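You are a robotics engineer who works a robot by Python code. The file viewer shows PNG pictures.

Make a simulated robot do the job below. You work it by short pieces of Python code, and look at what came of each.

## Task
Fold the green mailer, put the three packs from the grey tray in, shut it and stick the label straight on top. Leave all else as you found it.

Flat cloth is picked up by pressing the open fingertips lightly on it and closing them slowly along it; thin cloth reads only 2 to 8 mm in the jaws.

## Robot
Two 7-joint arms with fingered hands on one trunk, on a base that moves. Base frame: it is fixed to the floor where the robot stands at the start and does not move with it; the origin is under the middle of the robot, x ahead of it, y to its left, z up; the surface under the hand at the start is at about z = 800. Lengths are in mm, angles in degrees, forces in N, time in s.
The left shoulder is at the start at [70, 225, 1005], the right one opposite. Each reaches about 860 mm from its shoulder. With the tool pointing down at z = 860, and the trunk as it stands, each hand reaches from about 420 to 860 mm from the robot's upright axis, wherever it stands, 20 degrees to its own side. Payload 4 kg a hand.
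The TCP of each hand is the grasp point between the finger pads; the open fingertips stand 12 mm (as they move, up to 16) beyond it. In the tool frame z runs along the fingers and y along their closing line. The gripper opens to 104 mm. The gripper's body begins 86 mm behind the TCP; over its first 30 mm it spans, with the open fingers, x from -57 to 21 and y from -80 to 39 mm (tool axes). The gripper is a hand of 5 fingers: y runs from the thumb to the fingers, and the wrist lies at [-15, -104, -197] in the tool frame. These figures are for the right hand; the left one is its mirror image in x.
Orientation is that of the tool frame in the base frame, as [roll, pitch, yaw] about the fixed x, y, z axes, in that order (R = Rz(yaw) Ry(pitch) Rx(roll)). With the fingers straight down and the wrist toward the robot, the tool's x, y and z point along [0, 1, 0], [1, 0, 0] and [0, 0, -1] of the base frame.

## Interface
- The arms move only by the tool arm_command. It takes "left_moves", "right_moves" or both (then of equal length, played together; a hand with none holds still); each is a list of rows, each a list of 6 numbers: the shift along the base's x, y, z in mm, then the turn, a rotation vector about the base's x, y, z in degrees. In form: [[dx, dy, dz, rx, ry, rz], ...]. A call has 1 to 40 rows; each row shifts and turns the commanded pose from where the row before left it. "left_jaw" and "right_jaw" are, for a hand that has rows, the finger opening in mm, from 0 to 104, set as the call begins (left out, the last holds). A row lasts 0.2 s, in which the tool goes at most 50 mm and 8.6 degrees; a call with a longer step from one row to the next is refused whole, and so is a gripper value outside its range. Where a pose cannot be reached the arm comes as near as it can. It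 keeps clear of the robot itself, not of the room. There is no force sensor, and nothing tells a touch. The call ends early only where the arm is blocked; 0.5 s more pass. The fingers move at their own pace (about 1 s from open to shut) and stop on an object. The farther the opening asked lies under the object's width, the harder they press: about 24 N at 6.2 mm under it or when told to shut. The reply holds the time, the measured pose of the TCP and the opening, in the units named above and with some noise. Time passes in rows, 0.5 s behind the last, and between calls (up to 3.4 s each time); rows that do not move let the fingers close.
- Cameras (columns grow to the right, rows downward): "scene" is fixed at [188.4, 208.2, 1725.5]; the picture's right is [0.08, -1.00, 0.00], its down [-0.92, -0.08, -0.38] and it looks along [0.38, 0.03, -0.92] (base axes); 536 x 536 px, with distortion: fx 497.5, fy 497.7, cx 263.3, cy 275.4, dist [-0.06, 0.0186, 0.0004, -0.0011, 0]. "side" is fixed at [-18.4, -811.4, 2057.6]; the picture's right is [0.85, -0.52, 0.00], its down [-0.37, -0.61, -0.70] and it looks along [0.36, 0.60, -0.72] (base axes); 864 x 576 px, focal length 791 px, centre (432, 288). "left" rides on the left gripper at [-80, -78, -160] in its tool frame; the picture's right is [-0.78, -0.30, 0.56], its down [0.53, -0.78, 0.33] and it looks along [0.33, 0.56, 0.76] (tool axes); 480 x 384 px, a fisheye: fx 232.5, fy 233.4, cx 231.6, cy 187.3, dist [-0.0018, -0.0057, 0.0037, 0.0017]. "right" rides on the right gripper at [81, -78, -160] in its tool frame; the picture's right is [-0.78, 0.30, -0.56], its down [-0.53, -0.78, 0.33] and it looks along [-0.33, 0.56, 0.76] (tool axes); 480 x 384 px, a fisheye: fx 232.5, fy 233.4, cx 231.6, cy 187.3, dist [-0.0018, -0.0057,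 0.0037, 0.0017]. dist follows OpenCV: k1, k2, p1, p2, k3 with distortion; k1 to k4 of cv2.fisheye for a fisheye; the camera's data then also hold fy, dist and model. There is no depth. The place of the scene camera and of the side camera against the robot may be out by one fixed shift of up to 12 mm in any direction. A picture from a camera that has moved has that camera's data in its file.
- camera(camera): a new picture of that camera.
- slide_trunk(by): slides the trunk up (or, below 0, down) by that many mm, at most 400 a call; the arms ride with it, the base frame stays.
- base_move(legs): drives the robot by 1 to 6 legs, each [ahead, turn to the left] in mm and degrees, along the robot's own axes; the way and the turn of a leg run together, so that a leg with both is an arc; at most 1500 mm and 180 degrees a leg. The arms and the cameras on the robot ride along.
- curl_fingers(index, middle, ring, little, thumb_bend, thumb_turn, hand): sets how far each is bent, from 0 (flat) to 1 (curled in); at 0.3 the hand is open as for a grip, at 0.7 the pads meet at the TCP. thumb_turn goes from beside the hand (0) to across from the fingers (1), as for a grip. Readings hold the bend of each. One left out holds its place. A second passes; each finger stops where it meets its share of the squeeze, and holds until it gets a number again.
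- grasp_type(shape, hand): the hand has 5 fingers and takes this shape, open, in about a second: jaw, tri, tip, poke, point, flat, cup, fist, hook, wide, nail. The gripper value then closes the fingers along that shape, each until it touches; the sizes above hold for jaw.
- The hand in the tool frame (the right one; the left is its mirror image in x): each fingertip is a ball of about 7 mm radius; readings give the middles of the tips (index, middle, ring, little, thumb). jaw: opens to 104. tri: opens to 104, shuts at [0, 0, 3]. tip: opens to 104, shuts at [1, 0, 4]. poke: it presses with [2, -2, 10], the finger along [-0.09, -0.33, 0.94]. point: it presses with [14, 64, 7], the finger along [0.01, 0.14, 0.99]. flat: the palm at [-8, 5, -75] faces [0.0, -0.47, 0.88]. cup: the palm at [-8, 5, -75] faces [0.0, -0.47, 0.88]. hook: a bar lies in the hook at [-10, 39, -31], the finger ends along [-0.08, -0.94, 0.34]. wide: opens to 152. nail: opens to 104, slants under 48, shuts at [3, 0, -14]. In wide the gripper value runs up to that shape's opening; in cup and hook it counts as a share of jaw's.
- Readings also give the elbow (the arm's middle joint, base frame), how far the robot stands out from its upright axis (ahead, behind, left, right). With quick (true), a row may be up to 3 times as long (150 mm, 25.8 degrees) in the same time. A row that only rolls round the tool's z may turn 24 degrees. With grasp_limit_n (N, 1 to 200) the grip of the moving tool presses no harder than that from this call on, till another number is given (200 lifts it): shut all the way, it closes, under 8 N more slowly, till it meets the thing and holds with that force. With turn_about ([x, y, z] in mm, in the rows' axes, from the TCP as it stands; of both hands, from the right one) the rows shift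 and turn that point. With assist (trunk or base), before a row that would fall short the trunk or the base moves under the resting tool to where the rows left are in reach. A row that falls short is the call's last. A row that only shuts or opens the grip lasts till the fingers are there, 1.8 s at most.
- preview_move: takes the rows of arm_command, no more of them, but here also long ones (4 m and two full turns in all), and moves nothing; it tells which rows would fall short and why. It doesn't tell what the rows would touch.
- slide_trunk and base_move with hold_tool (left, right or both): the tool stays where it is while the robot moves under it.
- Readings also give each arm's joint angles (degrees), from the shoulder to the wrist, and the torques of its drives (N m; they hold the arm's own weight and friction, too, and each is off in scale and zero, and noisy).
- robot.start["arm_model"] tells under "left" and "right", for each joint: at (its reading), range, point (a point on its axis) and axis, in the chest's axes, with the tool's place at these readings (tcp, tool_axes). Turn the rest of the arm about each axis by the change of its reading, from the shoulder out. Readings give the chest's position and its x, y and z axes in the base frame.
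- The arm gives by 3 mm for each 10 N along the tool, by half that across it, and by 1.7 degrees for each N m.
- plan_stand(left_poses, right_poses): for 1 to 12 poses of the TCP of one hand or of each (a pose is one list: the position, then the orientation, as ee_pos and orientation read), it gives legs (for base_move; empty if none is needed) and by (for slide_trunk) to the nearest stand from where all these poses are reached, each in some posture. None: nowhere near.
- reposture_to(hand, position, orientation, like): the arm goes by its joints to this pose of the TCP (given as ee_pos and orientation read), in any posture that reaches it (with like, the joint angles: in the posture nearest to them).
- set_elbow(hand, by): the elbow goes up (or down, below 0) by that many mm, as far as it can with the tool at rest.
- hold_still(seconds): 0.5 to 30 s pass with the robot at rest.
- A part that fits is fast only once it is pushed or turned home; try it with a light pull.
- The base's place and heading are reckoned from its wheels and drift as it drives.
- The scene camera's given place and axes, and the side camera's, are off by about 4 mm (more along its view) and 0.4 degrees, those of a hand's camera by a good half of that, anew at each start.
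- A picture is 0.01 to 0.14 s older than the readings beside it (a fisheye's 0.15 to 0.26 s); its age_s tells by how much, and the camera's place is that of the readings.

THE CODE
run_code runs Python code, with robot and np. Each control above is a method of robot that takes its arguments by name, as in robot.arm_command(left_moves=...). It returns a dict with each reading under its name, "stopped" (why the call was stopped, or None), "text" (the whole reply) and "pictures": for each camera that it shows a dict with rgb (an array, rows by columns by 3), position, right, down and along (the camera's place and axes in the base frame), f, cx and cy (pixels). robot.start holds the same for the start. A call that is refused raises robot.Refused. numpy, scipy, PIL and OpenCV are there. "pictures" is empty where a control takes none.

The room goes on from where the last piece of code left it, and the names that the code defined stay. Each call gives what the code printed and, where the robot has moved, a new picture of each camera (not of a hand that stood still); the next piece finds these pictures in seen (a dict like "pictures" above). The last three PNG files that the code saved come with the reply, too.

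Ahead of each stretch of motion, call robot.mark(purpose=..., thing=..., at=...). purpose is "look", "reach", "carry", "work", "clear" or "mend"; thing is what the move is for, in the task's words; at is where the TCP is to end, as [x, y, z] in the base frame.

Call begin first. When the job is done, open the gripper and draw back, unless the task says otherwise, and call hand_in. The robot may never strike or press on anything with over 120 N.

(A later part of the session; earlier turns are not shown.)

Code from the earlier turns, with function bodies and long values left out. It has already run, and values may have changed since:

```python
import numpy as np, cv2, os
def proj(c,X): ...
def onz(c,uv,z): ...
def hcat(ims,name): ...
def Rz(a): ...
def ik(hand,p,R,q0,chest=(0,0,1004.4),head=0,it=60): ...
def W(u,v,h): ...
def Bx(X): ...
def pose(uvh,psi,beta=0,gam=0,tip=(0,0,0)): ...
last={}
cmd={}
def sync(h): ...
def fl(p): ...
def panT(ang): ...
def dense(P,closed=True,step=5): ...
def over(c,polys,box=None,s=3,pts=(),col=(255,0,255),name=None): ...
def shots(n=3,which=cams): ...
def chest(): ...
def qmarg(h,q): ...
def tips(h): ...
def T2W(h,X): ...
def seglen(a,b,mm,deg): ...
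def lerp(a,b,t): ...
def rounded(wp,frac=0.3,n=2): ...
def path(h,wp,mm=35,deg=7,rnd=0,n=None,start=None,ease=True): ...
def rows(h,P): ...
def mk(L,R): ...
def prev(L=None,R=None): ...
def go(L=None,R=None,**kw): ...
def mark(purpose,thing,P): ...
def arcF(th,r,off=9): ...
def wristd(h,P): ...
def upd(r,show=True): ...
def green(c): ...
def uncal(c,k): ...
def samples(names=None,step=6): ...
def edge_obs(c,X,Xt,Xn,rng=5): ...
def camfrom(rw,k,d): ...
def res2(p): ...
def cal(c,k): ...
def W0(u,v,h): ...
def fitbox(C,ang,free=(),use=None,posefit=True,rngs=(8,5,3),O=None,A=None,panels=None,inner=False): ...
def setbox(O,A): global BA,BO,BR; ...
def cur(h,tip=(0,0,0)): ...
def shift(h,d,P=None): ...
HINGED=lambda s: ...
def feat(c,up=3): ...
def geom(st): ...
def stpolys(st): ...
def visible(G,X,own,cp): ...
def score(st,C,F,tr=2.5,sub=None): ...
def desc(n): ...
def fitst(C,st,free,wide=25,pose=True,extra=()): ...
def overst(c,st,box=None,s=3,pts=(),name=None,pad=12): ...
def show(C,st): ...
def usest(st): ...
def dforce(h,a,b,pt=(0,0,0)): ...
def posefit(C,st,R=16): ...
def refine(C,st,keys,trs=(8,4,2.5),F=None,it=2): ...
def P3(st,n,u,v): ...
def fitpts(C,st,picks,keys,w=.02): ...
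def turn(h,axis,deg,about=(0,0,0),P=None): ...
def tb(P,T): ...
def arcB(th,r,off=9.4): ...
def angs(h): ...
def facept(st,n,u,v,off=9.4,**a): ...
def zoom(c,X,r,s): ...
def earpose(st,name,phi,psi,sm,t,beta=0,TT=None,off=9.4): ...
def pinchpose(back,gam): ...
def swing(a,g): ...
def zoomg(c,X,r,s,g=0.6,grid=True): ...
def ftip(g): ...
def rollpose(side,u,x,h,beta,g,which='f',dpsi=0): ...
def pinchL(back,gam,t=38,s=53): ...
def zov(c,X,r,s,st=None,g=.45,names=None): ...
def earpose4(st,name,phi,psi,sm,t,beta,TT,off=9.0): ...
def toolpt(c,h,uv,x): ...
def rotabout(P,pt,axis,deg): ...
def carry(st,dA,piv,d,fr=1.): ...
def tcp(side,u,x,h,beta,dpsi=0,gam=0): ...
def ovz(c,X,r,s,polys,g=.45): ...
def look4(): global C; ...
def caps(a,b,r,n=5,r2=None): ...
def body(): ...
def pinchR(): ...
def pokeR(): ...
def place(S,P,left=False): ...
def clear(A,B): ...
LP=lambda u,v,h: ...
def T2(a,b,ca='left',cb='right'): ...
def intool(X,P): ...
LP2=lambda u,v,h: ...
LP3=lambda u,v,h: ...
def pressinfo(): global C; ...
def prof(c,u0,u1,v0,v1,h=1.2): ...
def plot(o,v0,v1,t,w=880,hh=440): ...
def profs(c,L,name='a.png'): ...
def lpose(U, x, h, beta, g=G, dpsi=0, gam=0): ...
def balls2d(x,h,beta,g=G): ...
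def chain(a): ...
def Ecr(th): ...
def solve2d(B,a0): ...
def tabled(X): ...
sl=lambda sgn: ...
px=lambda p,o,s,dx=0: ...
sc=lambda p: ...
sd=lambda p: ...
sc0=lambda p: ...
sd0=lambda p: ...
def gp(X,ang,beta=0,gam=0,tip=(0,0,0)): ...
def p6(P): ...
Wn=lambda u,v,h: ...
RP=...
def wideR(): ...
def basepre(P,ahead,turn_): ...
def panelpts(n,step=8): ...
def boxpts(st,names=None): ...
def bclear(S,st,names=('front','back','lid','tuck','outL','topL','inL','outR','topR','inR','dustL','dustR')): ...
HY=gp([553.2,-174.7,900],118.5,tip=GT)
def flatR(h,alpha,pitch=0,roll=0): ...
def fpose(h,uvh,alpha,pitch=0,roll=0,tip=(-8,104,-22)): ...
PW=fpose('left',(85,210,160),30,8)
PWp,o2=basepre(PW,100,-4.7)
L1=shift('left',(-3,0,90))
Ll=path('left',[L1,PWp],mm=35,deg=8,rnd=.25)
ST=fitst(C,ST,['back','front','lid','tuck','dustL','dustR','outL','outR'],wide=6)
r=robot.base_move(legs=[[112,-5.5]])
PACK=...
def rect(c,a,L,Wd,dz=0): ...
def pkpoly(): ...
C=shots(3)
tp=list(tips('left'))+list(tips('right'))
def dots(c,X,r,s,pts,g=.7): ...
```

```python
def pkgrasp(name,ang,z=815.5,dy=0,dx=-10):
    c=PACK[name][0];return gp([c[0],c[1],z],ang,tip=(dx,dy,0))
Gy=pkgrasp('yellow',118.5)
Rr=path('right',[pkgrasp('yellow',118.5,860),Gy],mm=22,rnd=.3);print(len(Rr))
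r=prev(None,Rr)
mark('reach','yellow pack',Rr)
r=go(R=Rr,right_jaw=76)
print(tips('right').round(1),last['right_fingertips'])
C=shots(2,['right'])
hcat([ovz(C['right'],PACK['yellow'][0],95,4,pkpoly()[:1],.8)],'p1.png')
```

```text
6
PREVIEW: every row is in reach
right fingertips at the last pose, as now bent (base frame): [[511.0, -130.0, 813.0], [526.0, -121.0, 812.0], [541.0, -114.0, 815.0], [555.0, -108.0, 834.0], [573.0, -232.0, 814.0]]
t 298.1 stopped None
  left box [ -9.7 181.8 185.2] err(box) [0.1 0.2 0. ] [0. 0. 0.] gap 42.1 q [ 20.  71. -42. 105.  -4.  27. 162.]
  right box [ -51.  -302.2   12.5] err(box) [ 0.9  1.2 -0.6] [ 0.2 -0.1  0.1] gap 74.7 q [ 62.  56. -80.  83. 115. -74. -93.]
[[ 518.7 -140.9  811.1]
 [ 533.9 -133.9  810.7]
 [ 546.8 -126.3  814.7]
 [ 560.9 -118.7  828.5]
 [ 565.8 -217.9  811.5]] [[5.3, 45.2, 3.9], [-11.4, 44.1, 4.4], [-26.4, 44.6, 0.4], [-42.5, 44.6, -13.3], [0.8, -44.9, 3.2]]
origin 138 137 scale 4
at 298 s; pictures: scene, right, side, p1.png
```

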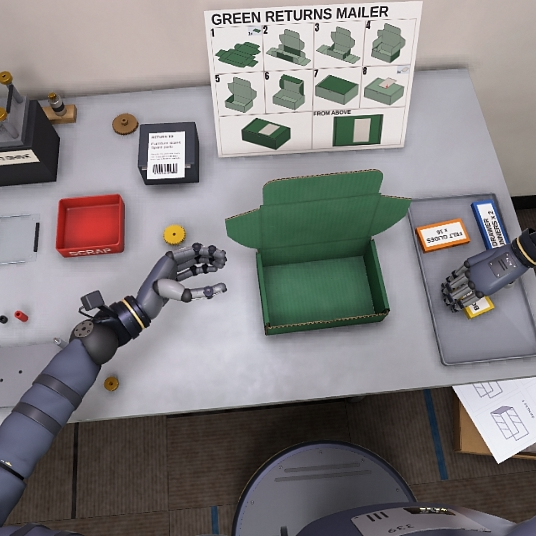

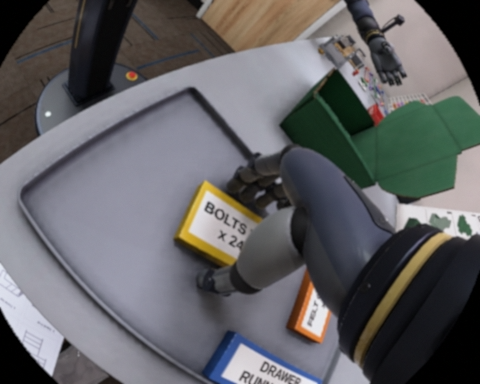

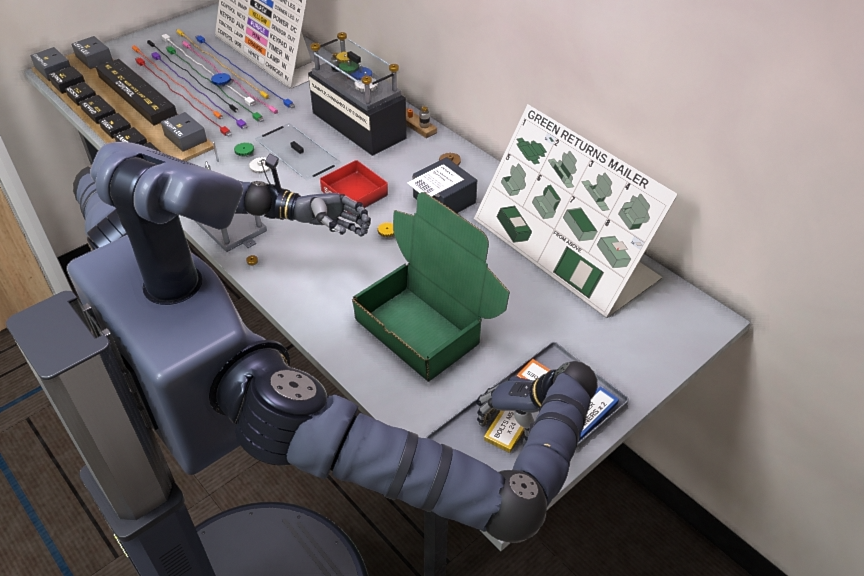

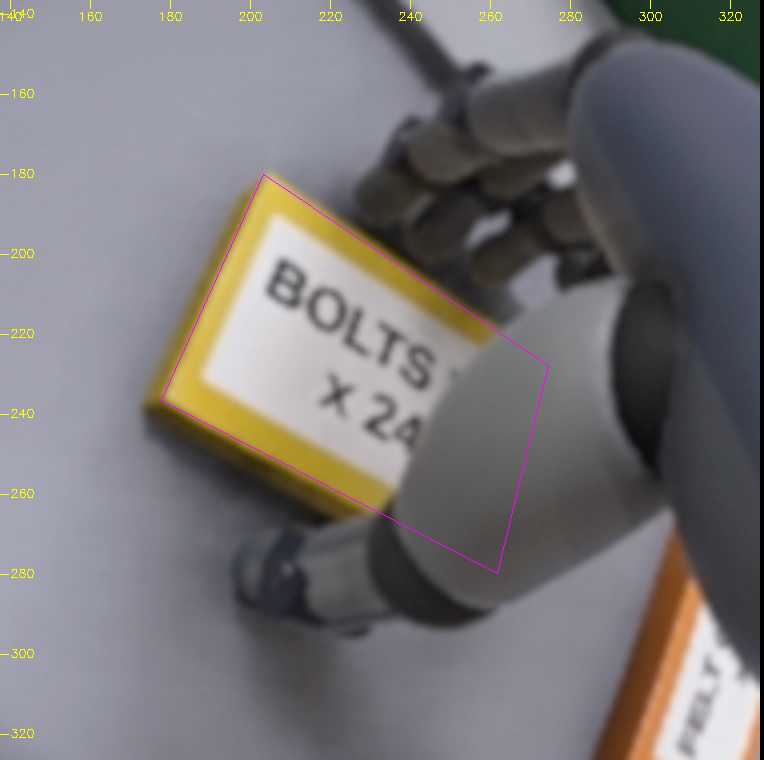

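```python
Rr=[cmd['right']]
mark('reach','yellow pack',Rr)
r=go(R=Rr,right_jaw=44)
print(last['right_fingertips'])
def placeP(u,v,h,psi,dx=-10): return pose((u,v,h),psi,tip=(dx,0,0))
if last['right_finger_gap']>48:
    up=shift('right',(0,0,100))
    Rr=path('right',[up,placeP(9,36,112,90)],mm=38,rnd=.25);print(len(Rr),[Bx(P[0]).round() for P in Rr])
    print([bclear(place(wideR(),P),ST) for P in Rr])
    mark('carry','yellow pack',Rr)
    r=prev(None,Rr)
    if 'short' not in r['text']:
        r=go(R=Rr);print(last['right_fingertips'])
        C=shots(2)
        hcat([zoomg(C['right'],cmd['right'][0],110,4,.8),zoomg(C['scene'],W(0,0,50),85,5,.7)],'p1.png')
```

```text
t 299.0 stopped None
  left box [ -9.6 181.8 185. ] err(box) [ 0.3  0.3 -0.2] [0. 0. 0.] gap 42.1 q [ 20.  71. -42. 105.  -4.  27. 162.]
  right box [ -51.1 -302.    12.6] err(box) [ 0.8  1.3 -0.5] [-0.  -0.2 -0. ] gap 52.3 q [ 62.  56. -80.  83. 115. -74. -92.]
[[6.0, 30.3, 4.0], [-10.5, 31.1, 3.9], [-27.2, 29.8, 1.0], [-42.0, 31.6, -11.0], [-0.1, -36.8, 2.8]]
12 [array([ -52., -303.,   32.]), array([ -52., -303.,   69.]), array([ -48., -278.,   96.]), array([ -43., -242.,  106.]), array([ -37., -205.,  109.]), array([ -32., -168.,  112.]), array([ -26., -131.,  113.]), array([-20., -94., 112.]), array([-15., -57., 112.]), array([ -9., -20., 112.]), array([ -4.,  17., 112.]), array([ -1.,  36., 112.])]
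[(105, 'outR'), (108, 'outR'), (91, 'outR'), (64, 'outR'), (37, 'outR'), (27, 'topR'), (40, 'topR'), (47, 'front'), (30, 'outR'), (37, 'topR'), (33, 'lid'), (29, 'topL')]
PREVIEW: every row is in reach
right fingertips at the last pose, as now bent (base frame): [[512.0, 193.0, 910.0], [529.0, 196.0, 910.0], [545.0, 199.0, 913.0], [559.0, 203.0, 926.0], [532.0, 128.0, 912.0]]
t 302.0 stopped None
  left box [ -8.9 182.5 184.1] err(box) [ 0.9  0.9 -1.1] [0.  0.1 0.1] gap 42.1 q [ 19.  71. -42. 105.  -4.  27. 162.]
  right box [ -0.2  35.2 112.4] err(box) [ 0.8 -0.8  0.4] [-0.  -0.2 -0.1] gap 47.3 q [ 78.  19. -86.  84.  98. -57. -33.]
[[5.9, 30.1, 3.9], [-10.7, 30.3, 3.5], [-27.7, 29.4, 0.1], [-41.8, 25.6, -11.9], [-0.3, -35.2, 3.2]]
origin 113 116 scale 4
origin 235 198 scale 5
at 302 s; pictures: scene, right, side, p1.png
```

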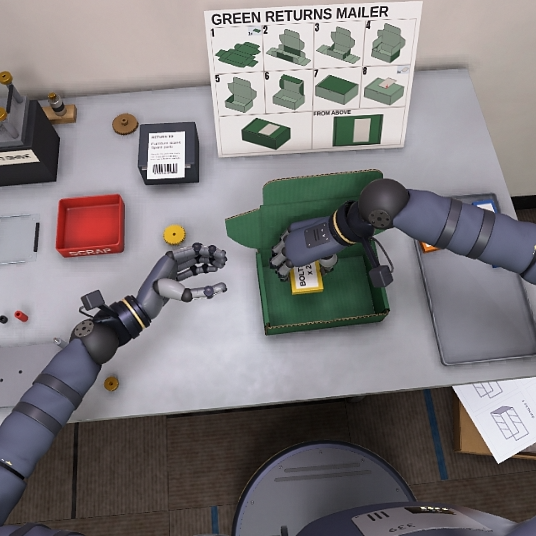

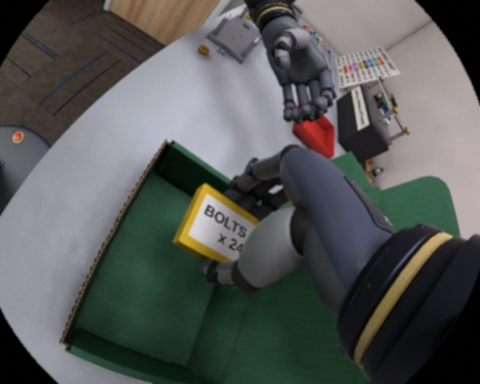

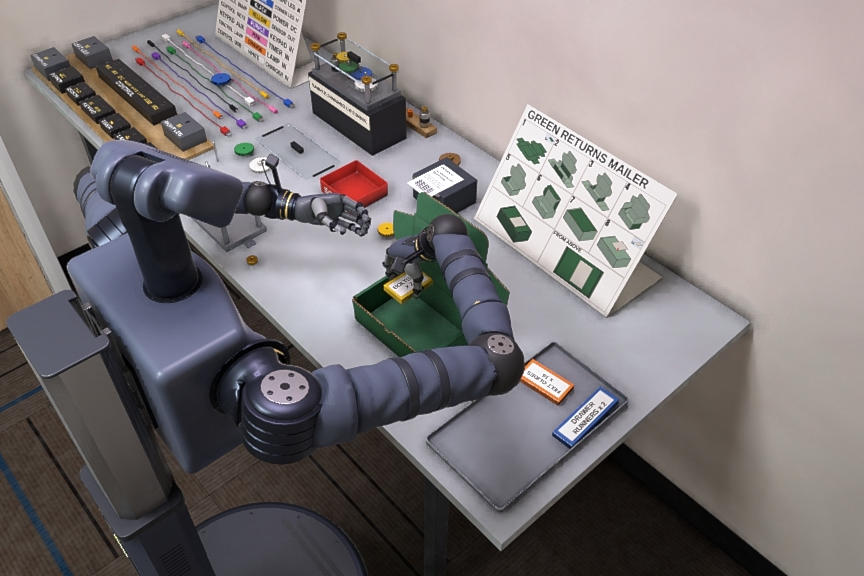

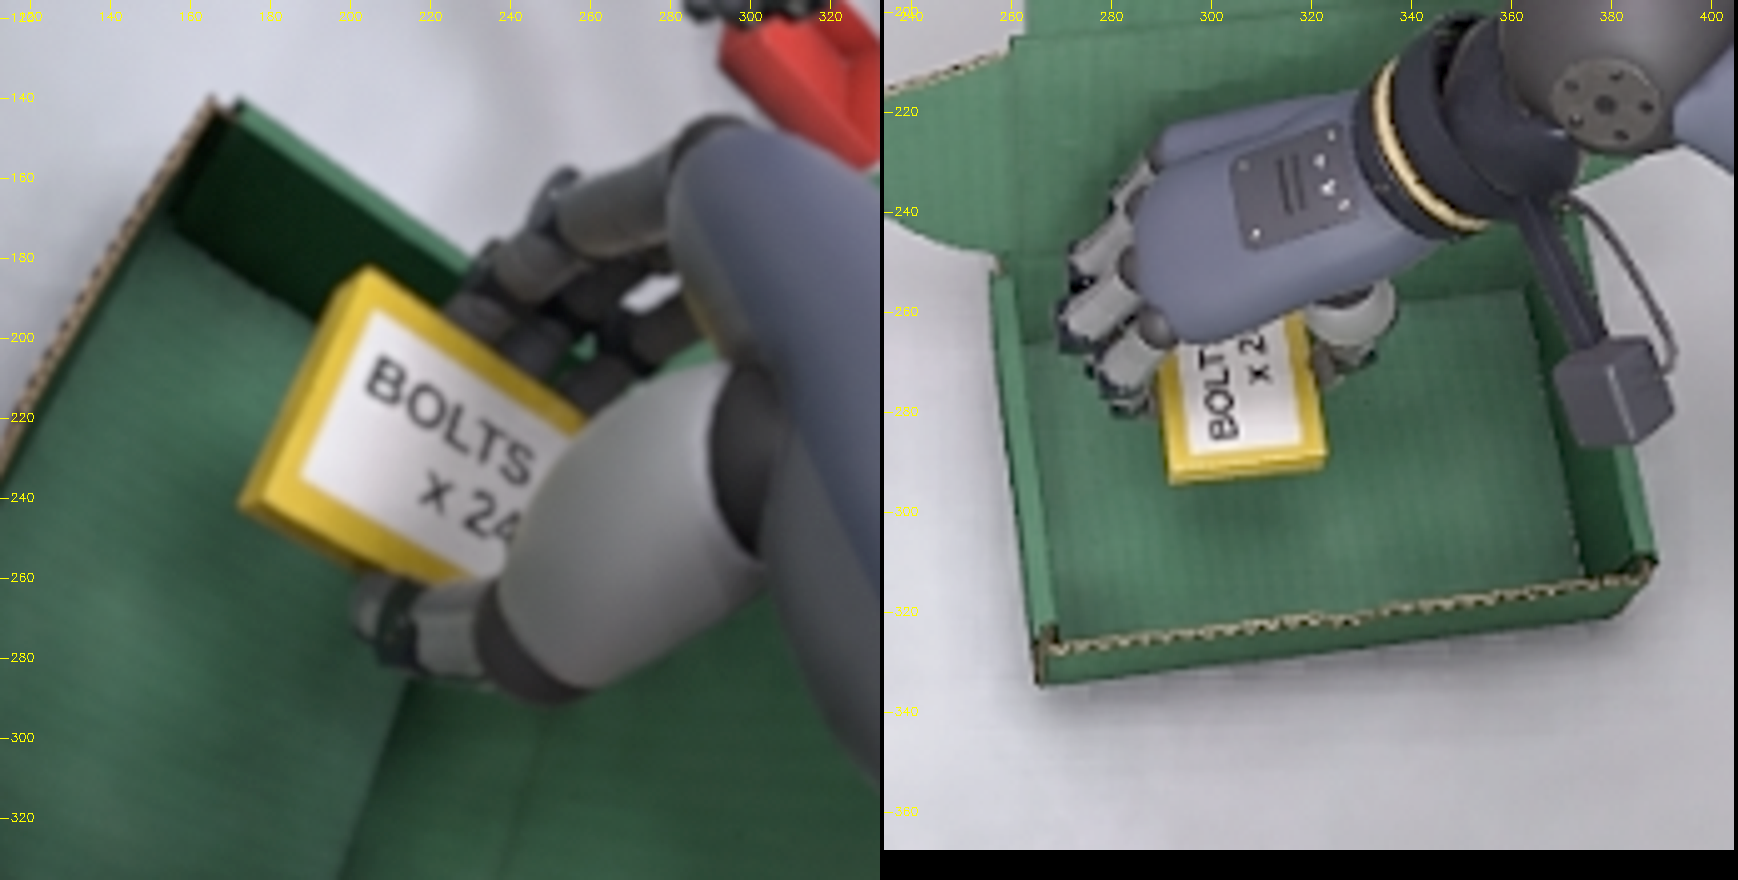

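```python
def jawR(g):
    S=body();t=(g+15)/2
    pip=44+(g-20)*(62-44)/84; dip=30+(g-20)*(66-30)/84; zp=-22-(g-20)*8/84; zd=-4-(g-20)*8/84
    for x,dz in [(7,0),(-11,0),(-28,-3),(-43,-15)]: S+=caps((x,38,-73),(x,pip+2,zp+dz),11,5,10)+caps((x,pip+2,zp+dz),(x,dip,zd+dz),9,3)+caps((x,dip,zd+dz),(x,t,3+dz),8,3,7)
    S+=caps((0,-38-g*.1,-48),(0,-25-g*.36,-14),13,4,10)+caps((0,-25-g*.36,-14),(0,-t,3),9,3,7)
    return S
Pd=pose((-1,39,12.5),90)
Rr=path('right',[Pd],mm=24);print(len(Rr),[bclear(place(jawR(62),P),ST) for P in Rr])
mark('carry','yellow pack',Rr)
r=go(R=Rr)
print([Bx(t).round(1) for t in tips('right')])
mark('clear','yellow pack',Rr)
r=go(R=[Pd],right_jaw=63)
print([Bx(t).round(1) for t in tips('right')])
C=shots(2)
hcat([zoomg(C['right'],cmd['right'][0],110,4,.8),zoomg(C['scene'],W(0,0,50),85,5,.7)],'p1.png')
Go=pkgrasp('orange',18.2)
wp=[pose((-1,35,112),90),pose((0,-190,112),50),pkgrasp('orange',18.2,885),Go]
Rr=path('right',wp,mm=38,deg=8,rnd=.25);print(len(Rr),[bclear(place(jawR(76),P),ST) for P in Rr])
r=prev(None,Rr)
```

```text
6 [(28, 'lid'), (16, 'topL'), (6, 'topL'), (0, 'topL'), (0, 'inL'), (0, 'inL')]
t 303.7 stopped None
  left box [ -9.1 183.  184.3] err(box) [ 0.8  1.4 -0.9] [0.  0.1 0.1] gap 42.1 q [ 20.  71. -42. 105.  -4.  27. 162.]
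  right box [ 1.  39.6 12.5] err(box) [ 2.   0.6 -0. ] [ 0.1 -0.2 -0.1] gap 47.7 q [ 69.  16. -89.  77.  95. -50. -40.]
[array([-4.8, 69.7,  8.6]), array([11.8, 69.9,  9.1]), array([28.8, 68.9, 12.5]), array([42.8, 65.1, 24.6]), array([1.2, 4.4, 9.2])]
t 305.2 stopped None
  left box [ -9.  182.8 184.2] err(box) [ 0.9  1.2 -1. ] [0.  0.1 0.1] gap 42.1 q [ 20.  71. -42. 105.  -4.  27. 162.]
  right box [ 1.1 39.4 12.3] err(box) [ 2.1  0.4 -0.2] [ 0.1 -0.2 -0.1] gap 64.6 q [ 69.  16. -89.  77.  95. -50. -40.]
[array([-5.1, 77.5,  8. ]), array([12. , 80.2,  8.2]), array([28.7, 78.5, 12.3]), array([43.7, 80.7, 25. ]), array([0.9, 1. , 9.6])]
origin 115 117 scale 4
origin 235 198 scale 5
16 [(-3, 'topL'), (3, 'topL'), (26, 'lid'), (22, 'lid'), (18, 'lid'), (13, 'lid'), (6, 'lid'), (-1, 'dustR'), (-1, 'dustR'), (6, 'dustR'), (15, 'dustR'), (39, 'dustR'), (57, 'dustR'), (76, 'dustR'), (64, 'dustR'), (62, 'dustR')]
PREVIEW: every row is in reach
right fingertips at the last pose, as now bent (base frame): [[712.0, -96.0, 811.0], [719.0, -111.0, 811.0], [723.0, -128.0, 815.0], [729.0, -141.0, 827.0], [640.0, -126.0, 813.0]]
at 305 s; pictures: scene, right, side, p1.png
```

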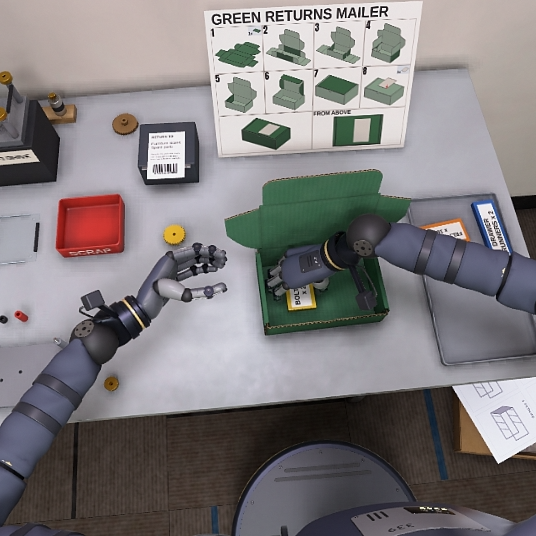

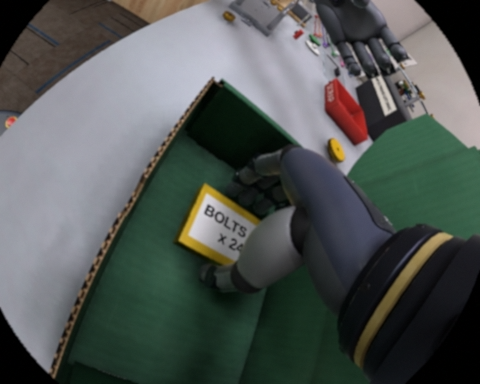

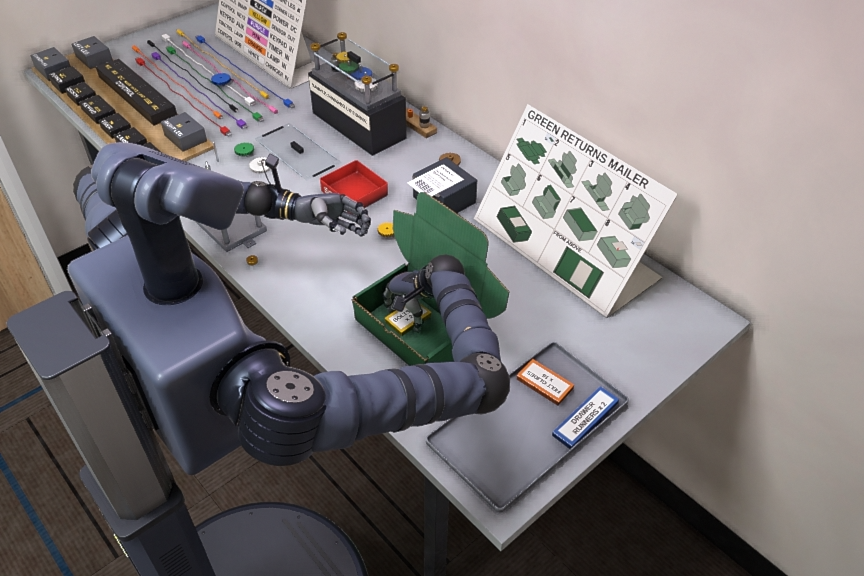

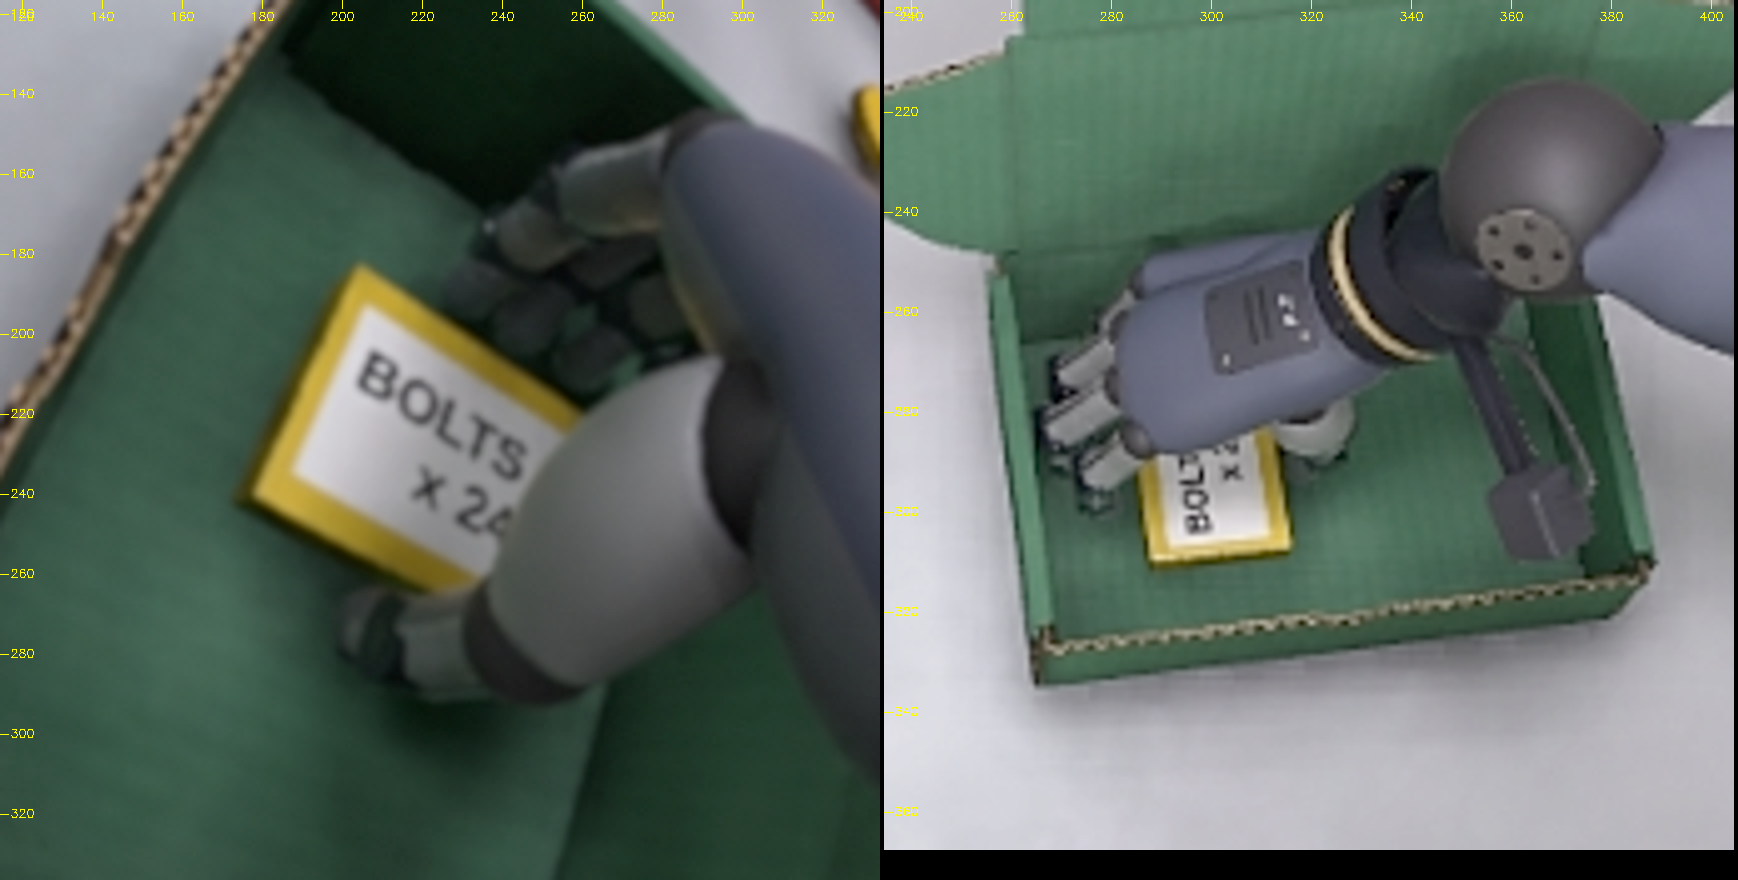

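```python
wp=[pose((-4,36,115),90),pose((-28,-185,112),58),pkgrasp('orange',18.2,878)]
Rr=path('right',wp,mm=40,deg=8,rnd=.25);cl=[bclear(place(jawR(64),P),ST) for P in Rr];print(len(Rr),cl)
r=prev(None,Rr)
if 'short' not in r['text'] and min(c[0] for c in cl[2:])>8:
    mark('reach','orange pack',[Go])
    r=go(R=Rr)
    C=shots(2,['right'])
    Rr=path('right',[Go],mm=18)
    hcat([ovz(C['right'],PACK['orange'][0],110,4,pkpoly()[1:3],.8)],'p1.png')
```

```text
15 [(-1, 'topL'), (8, 'topL'), (31, 'lid'), (33, 'lid'), (31, 'topR'), (34, 'lid'), (28, 'dustR'), (19, 'dustR'), (13, 'dustR'), (18, 'dustR'), (20, 'dustR'), (35, 'dustR'), (53, 'dustR'), (72, 'dustR'), (81, 'dustR')]
PREVIEW: every row is in reach
right fingertips at the last pose, as now bent (base frame): [[712.0, -96.0, 874.0], [719.0, -111.0, 874.0], [723.0, -128.0, 878.0], [729.0, -141.0, 890.0], [640.0, -126.0, 875.0]]
t 308.7 stopped None
  left box [ -9.  182.9 184.2] err(box) [ 0.9  1.3 -1. ] [0.  0.1 0.1] gap 42.1 q [ 20.  71. -42. 105.  -4.  27. 162.]
  right box [  90.7 -267.2   74. ] err(box) [ 0.2 -0.3 -1.6] [-0.2  0.1 -0.3] gap 61.9 q [ 74.  51. -87.  96.  52. -54.  48.]
origin 92 132 scale 4
at 309 s; pictures: scene, right, side, p1.png
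```

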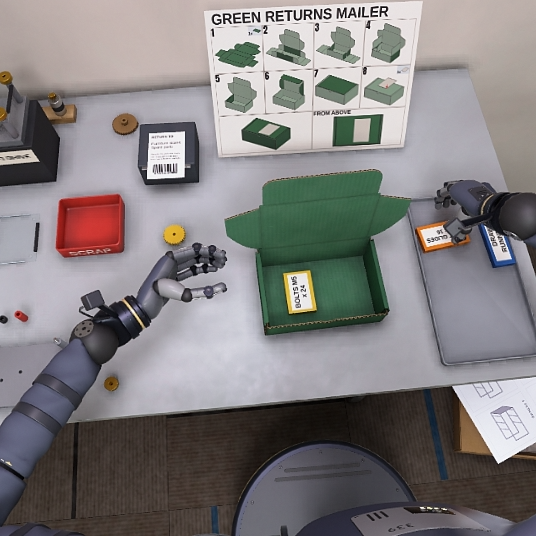

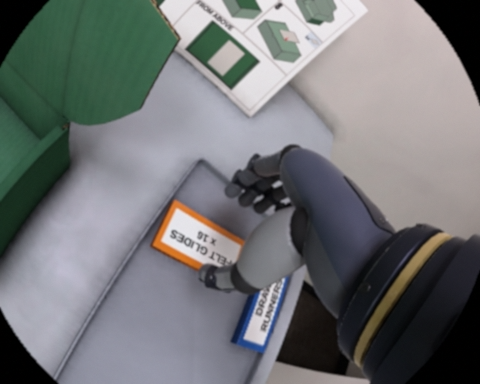

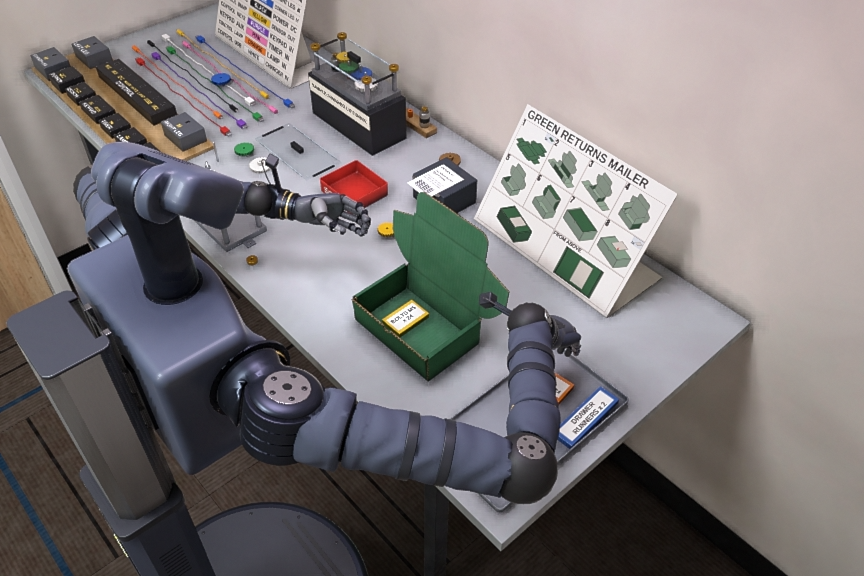

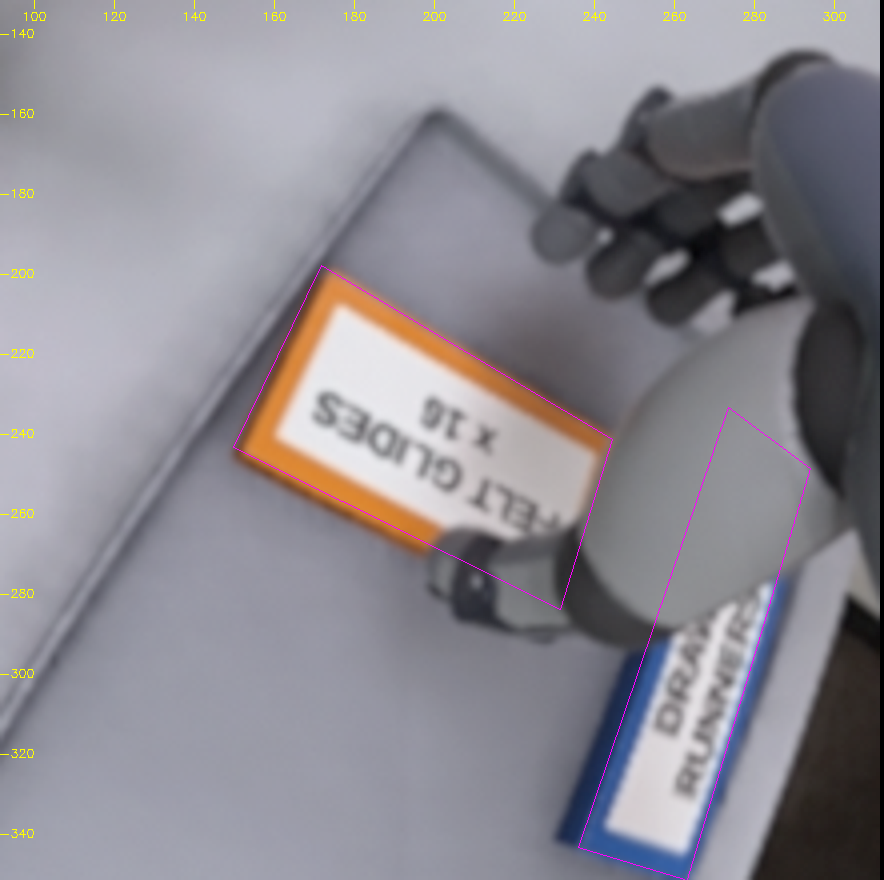

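```python
C=shots(3);ST=fitst(C,ST,[]);usest(ST)
def colrect(c,lo,z,roi):
    a=c['rgb'].astype(float);a=cv2.resize(a,None,fx=4,fy=4,interpolation=cv2.INTER_CUBIC)
    m=lo(a[...,0],a[...,1],a[...,2]).astype(np.uint8);q=(proj(c,np.array(roi))+.5)*4-.5
    mm=np.zeros_like(m);cv2.fillPoly(mm,[q.astype(np.int32)],1);m&=mm
    cn=max(cv2.findContours(m,cv2.RETR_EXTERNAL,cv2.CHAIN_APPROX_NONE)[0],key=cv2.contourArea)[:,0]
    X=np.array([Bx(np.ravel(onz(c,(p+.5)/4-.5,z)))[:2] for p in cn[::2]],np.float32);(cu,cv_),(w,h),an=cv2.minAreaRect(X);return np.round([cu,cv_,w,h,an],1)
white=lambda r,g,b:(r>170)&(g>170)&(b>170)
print('yellow label',colrect(C['scene'],white,802.4+1.2+13.5,[W(-45,0,15),W(60,0,15),W(60,80,15),W(-45,80,15)]))
Go=pkgrasp('orange',18.2,816.8)
Rr=path('right',[Go],mm=18)
mark('reach','orange pack',Rr)
r=go(R=Rr,right_jaw=74)
print(tips('right').round(1))
r=go(R=[Go],right_jaw=44)
print(last['right_fingertips'])
if last['right_finger_gap']>48:
    wp=[shift('right',(-10,0,85)),pose((-28,-190,114),56),pose((-2,-40,112),90)]
    Rr=path('right',wp,mm=40,deg=8,rnd=.25);cl=[bclear(place(jawR(54),P),ST) for P in Rr];print(len(Rr),cl)
    r=prev(None,Rr)
    if 'short' not in r['text'] and min(c[0] for c in cl)>8:
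        mark('carry','orange pack',Rr)
        r=go(R=Rr);print(last['right_fingertips'])
        C=shots(2)
        hcat([zoomg(C['right'],cmd['right'][0],110,4,.8),zoomg(C['scene'],W(0,0,50),85,5,.7)],'p1.png')
```

```text
{'x': 531.8, 'y': 129.5, 'z': 802.4, 'A': 11.7, 'front': 86.8, 'efL': 88.0, 'efR': 90.0, 'pitch': 0.0, 'roll': 0.0, 'back': 85.5, 'lid': -1.5, 'tuck': 4.0, 'outL': 90.0, 'outR': 89.0, 'dustL': 1.0, 'dustR': -2.0, 'ebR': 90.0, 'ebL': 90.0, 'topR': 85.0, 'inR': 95.0, 'topL': 85.0, 'inL': 95.0} start-frame [ 74.3 -57.1  -0. ]
yellow label [ 3.3 35.7 73.7 39.1  0.3]
t 309.9 stopped None
  left box [ -9.5 181.2 184.2] err(box) [ 0.9  1.2 -1. ] [0.  0.1 0.1] gap 42.1 q [ 20.  71. -42. 105.  -4.  27. 162.]
  right box [  92.8 -267.4   12.5] err(box) [ 0.7  0.6 -1.9] [-0.2  0.2 -0. ] gap 72.5 q [ 68.  48. -88.  91.  46. -48.  50.]
[[ 716.7  -95.   811.1]
 [ 722.  -109.6  811.2]
 [ 728.3 -125.4  814. ]
 [ 730.9 -141.1  827.6]
 [ 634.  -128.1  812.9]]
t 311.2 stopped None
  left box [ -9.5 181.3 184.1] err(box) [ 0.9  1.3 -1.1] [0.  0.1 0.1] gap 42.1 q [ 20.  71. -42. 105.  -4.  27. 162.]
  right box [  92.8 -267.8   12.7] err(box) [ 0.7  0.2 -1.7] [-0.3  0.1 -0.1] gap 45.9 q [ 68.  48. -88.  91.  46. -48.  50.]
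[[5.7, 32.9, 3.9], [-10.9, 32.9, 3.3], [-28.9, 31.8, 0.2], [-43.7, 29.2, -13.2], [0.6, -30.5, 3.4]]
at 311 s; pictures: scene, right, side
```

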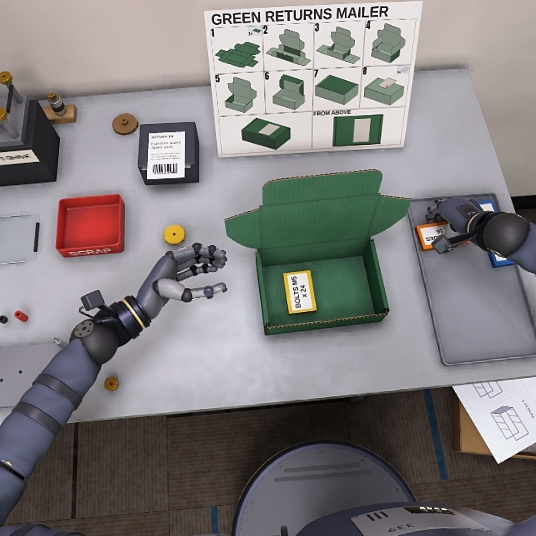

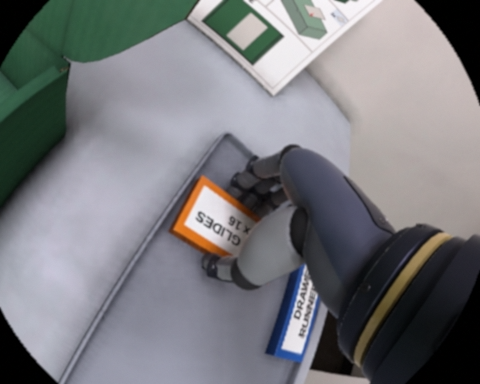

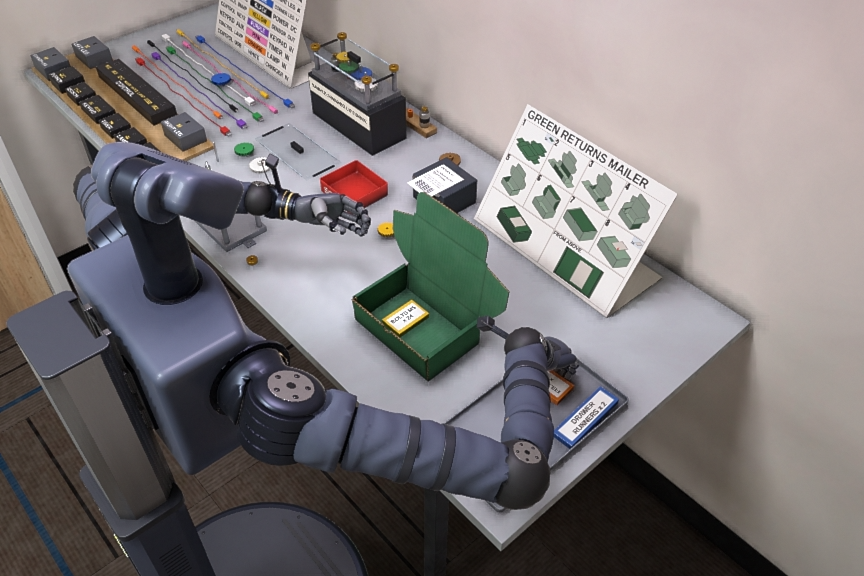

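```python
wp=[shift('right',(-10,0,85)),pose((-28,-190,114),56),pose((-2,-40,112),90)]
Rr=path('right',wp,mm=40,deg=8,rnd=.25);cl=[bclear(place(jawR(54),P),ST) for P in Rr];print(len(Rr),cl)
r=prev(None,Rr)
if 'short' not in r['text'] and min(c[0] for c in cl)>8:
    mark('carry','orange pack',Rr)
    r=go(R=Rr);print(last['right_fingertips'])
    C=shots(2)
    hcat([zoomg(C['right'],cmd['right'][0],110,4,.8),zoomg(C['scene'],W(0,0,50),85,5,.7)],'p1.png')
```

```text
13 [(66, 'dustR'), (78, 'dustR'), (60, 'dustR'), (42, 'dustR'), (26, 'dustR'), (28, 'dustR'), (24, 'dustR'), (21, 'dustR'), (29, 'dustR'), (30, 'topR'), (32, 'outR'), (31, 'topR'), (30, 'lid')]
PREVIEW: every row is in reach
right fingertips at the last pose, as now bent (base frame): [[526.0, 122.0, 910.0], [543.0, 125.0, 910.0], [559.0, 128.0, 914.0], [575.0, 128.0, 927.0], [544.0, 61.0, 912.0]]
t 314.4 stopped None
  left box [ -9.6 180.9 184.3] err(box) [ 0.8  1.  -0.9] [0.  0.1 0.1] gap 42.1 q [ 20.  72. -42. 106.  -4.  27. 162.]
  right box [ -1.5 -40.  112.7] err(box) [0.5 0.  0.7] [ 0.  -0.2  0. ] gap 47.6 q [ 79.  30. -86.  90. 102. -58. -39.]
[[5.7, 31.6, 3.7], [-11.3, 31.7, 4.2], [-26.9, 31.0, 0.8], [-43.7, 29.2, -13.2], [-0.4, -32.4, 2.8]]
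origin 113 117 scale 4
origin 234 199 scale 5
at 314 s; pictures: scene, right, side, p1.png
```

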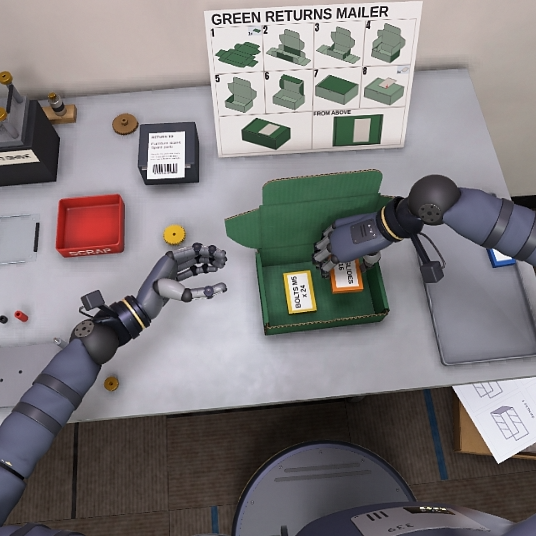

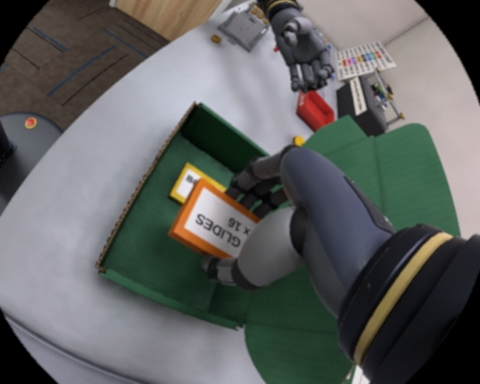

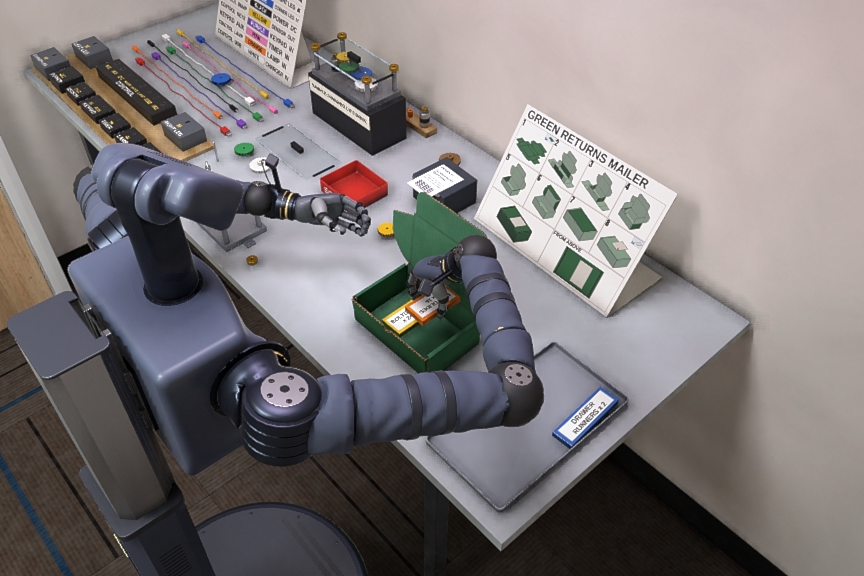

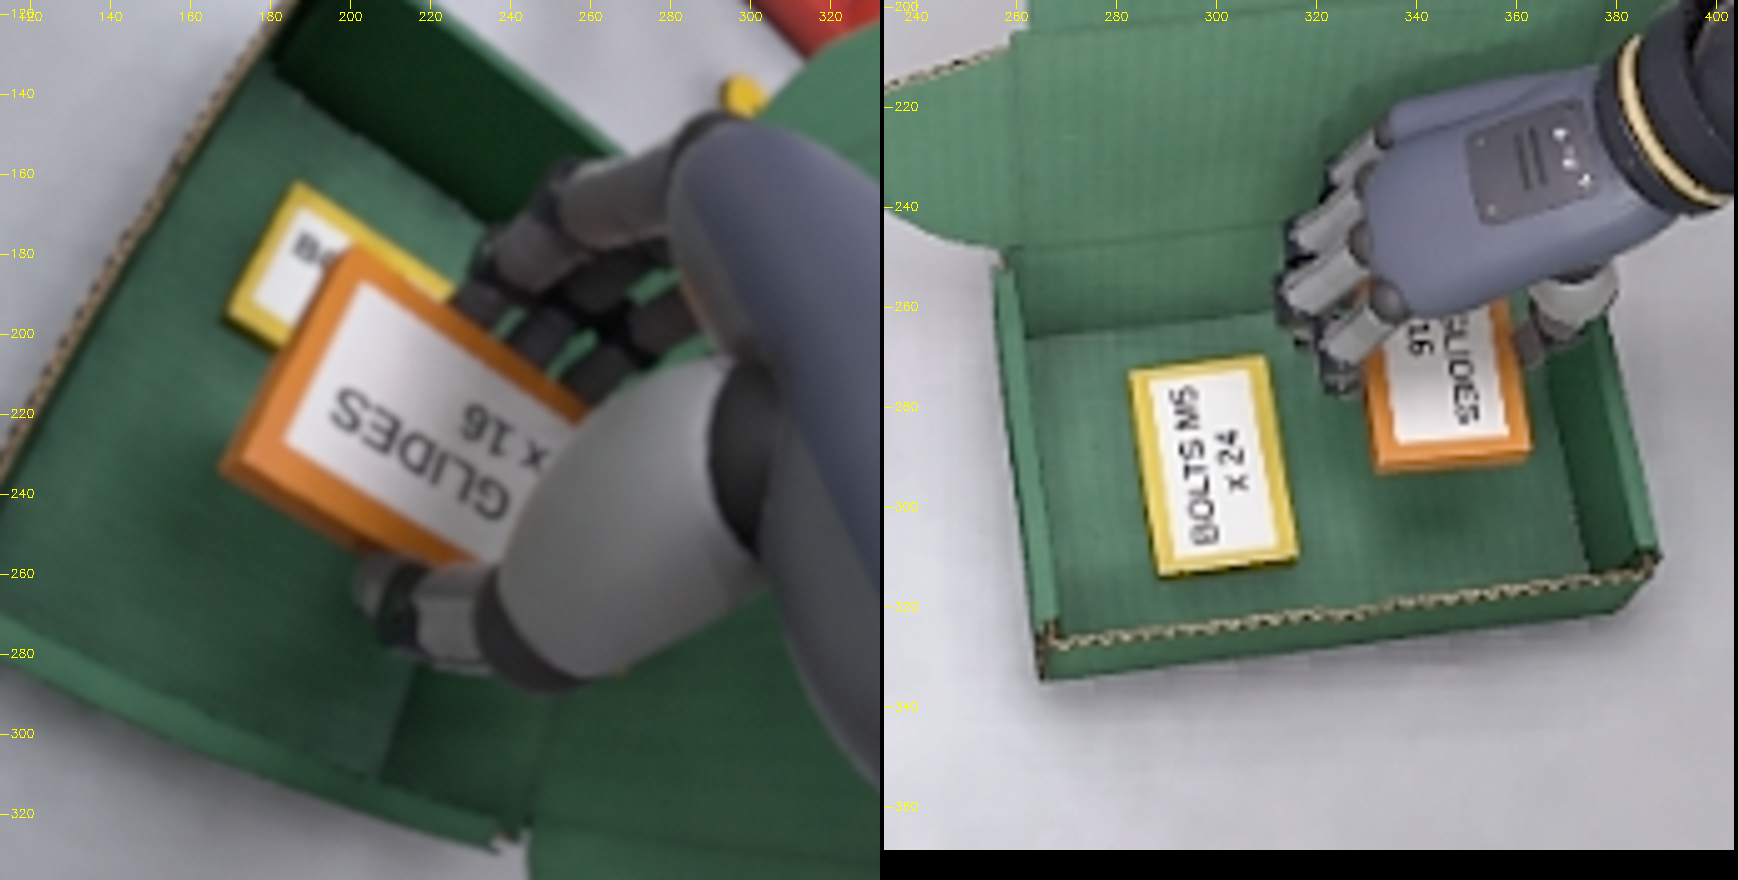

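```python
Pd=pose((1,-43,12.3),90)
Rr=path('right',[Pd],mm=24);print(len(Rr),[bclear(place(jawR(61),P),ST) for P in Rr])
mark('carry','orange pack',Rr)
r=go(R=Rr)
print([Bx(t).round(1) for t in tips('right')])
mark('clear','orange pack',Rr)
r=go(R=[Pd],right_jaw=61)
print([Bx(t).round(1) for t in tips('right')])
C=shots(3)
hcat([zoomg(C['right'],cmd['right'][0],110,4,.8),zoomg(C['scene'],W(0,0,50),85,5,.7)],'p1.png')
hcat([zoomg(C['side'],PACK['blue'][0],45,10,.8),zoomg(C['scene'],PACK['blue'][0],45,10,.8)],'p2.png')
```

```text
6 [(29, 'lid'), (17, 'topR'), (6, 'topR'), (6, 'topR'), (4, 'topR'), (4, 'inR')]
t 316.0 stopped None
  left box [ -9.8 181.2 184.2] err(box) [ 0.7  1.2 -1. ] [0.  0.1 0.1] gap 42.1 q [ 20.  71. -42. 105.  -4.  27. 162.]
  right box [  0.5 -41.5  14.1] err(box) [-0.5  1.5  1.8] [ 0.1 -0.1 -0.1] gap 47.6 q [ 69.  27. -89.  83.  99. -51. -47.]
[array([-5.2, -9.9, 10.4]), array([11.8, -9.8, 10. ]), array([ 27.4, -10.5,  13.4]), array([ 44.2, -12.3,  27.4]), array([  0.8, -73.9,  11.2])]
t 317.3 stopped None
  left box [ -9.5 181.2 184.2] err(box) [ 0.9  1.2 -1. ] [0.  0.1 0.1] gap 42.1 q [ 20.  71. -42. 105.  -4.  27. 162.]
  right box [  0.1 -41.1  13.9] err(box) [-0.9  1.9  1.6] [ 0.1 -0.1 -0.1] gap 63.2 q [ 69.  27. -89.  83.  99. -51. -47.]
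[array([-5.6, -3. ,  9.7]), array([11.3, -1.3, 10.5]), array([28. , -3.3, 12.2]), array([42.9, -1.1, 26.3]), array([ -0.2, -79.8,  10.8])]
origin 114 117 scale 4
origin 234 199 scale 5
origin 541 369 scale 10
origin 448 185 scale 10
at 317 s; pictures: scene, right, side, p1.png, p2.png
```

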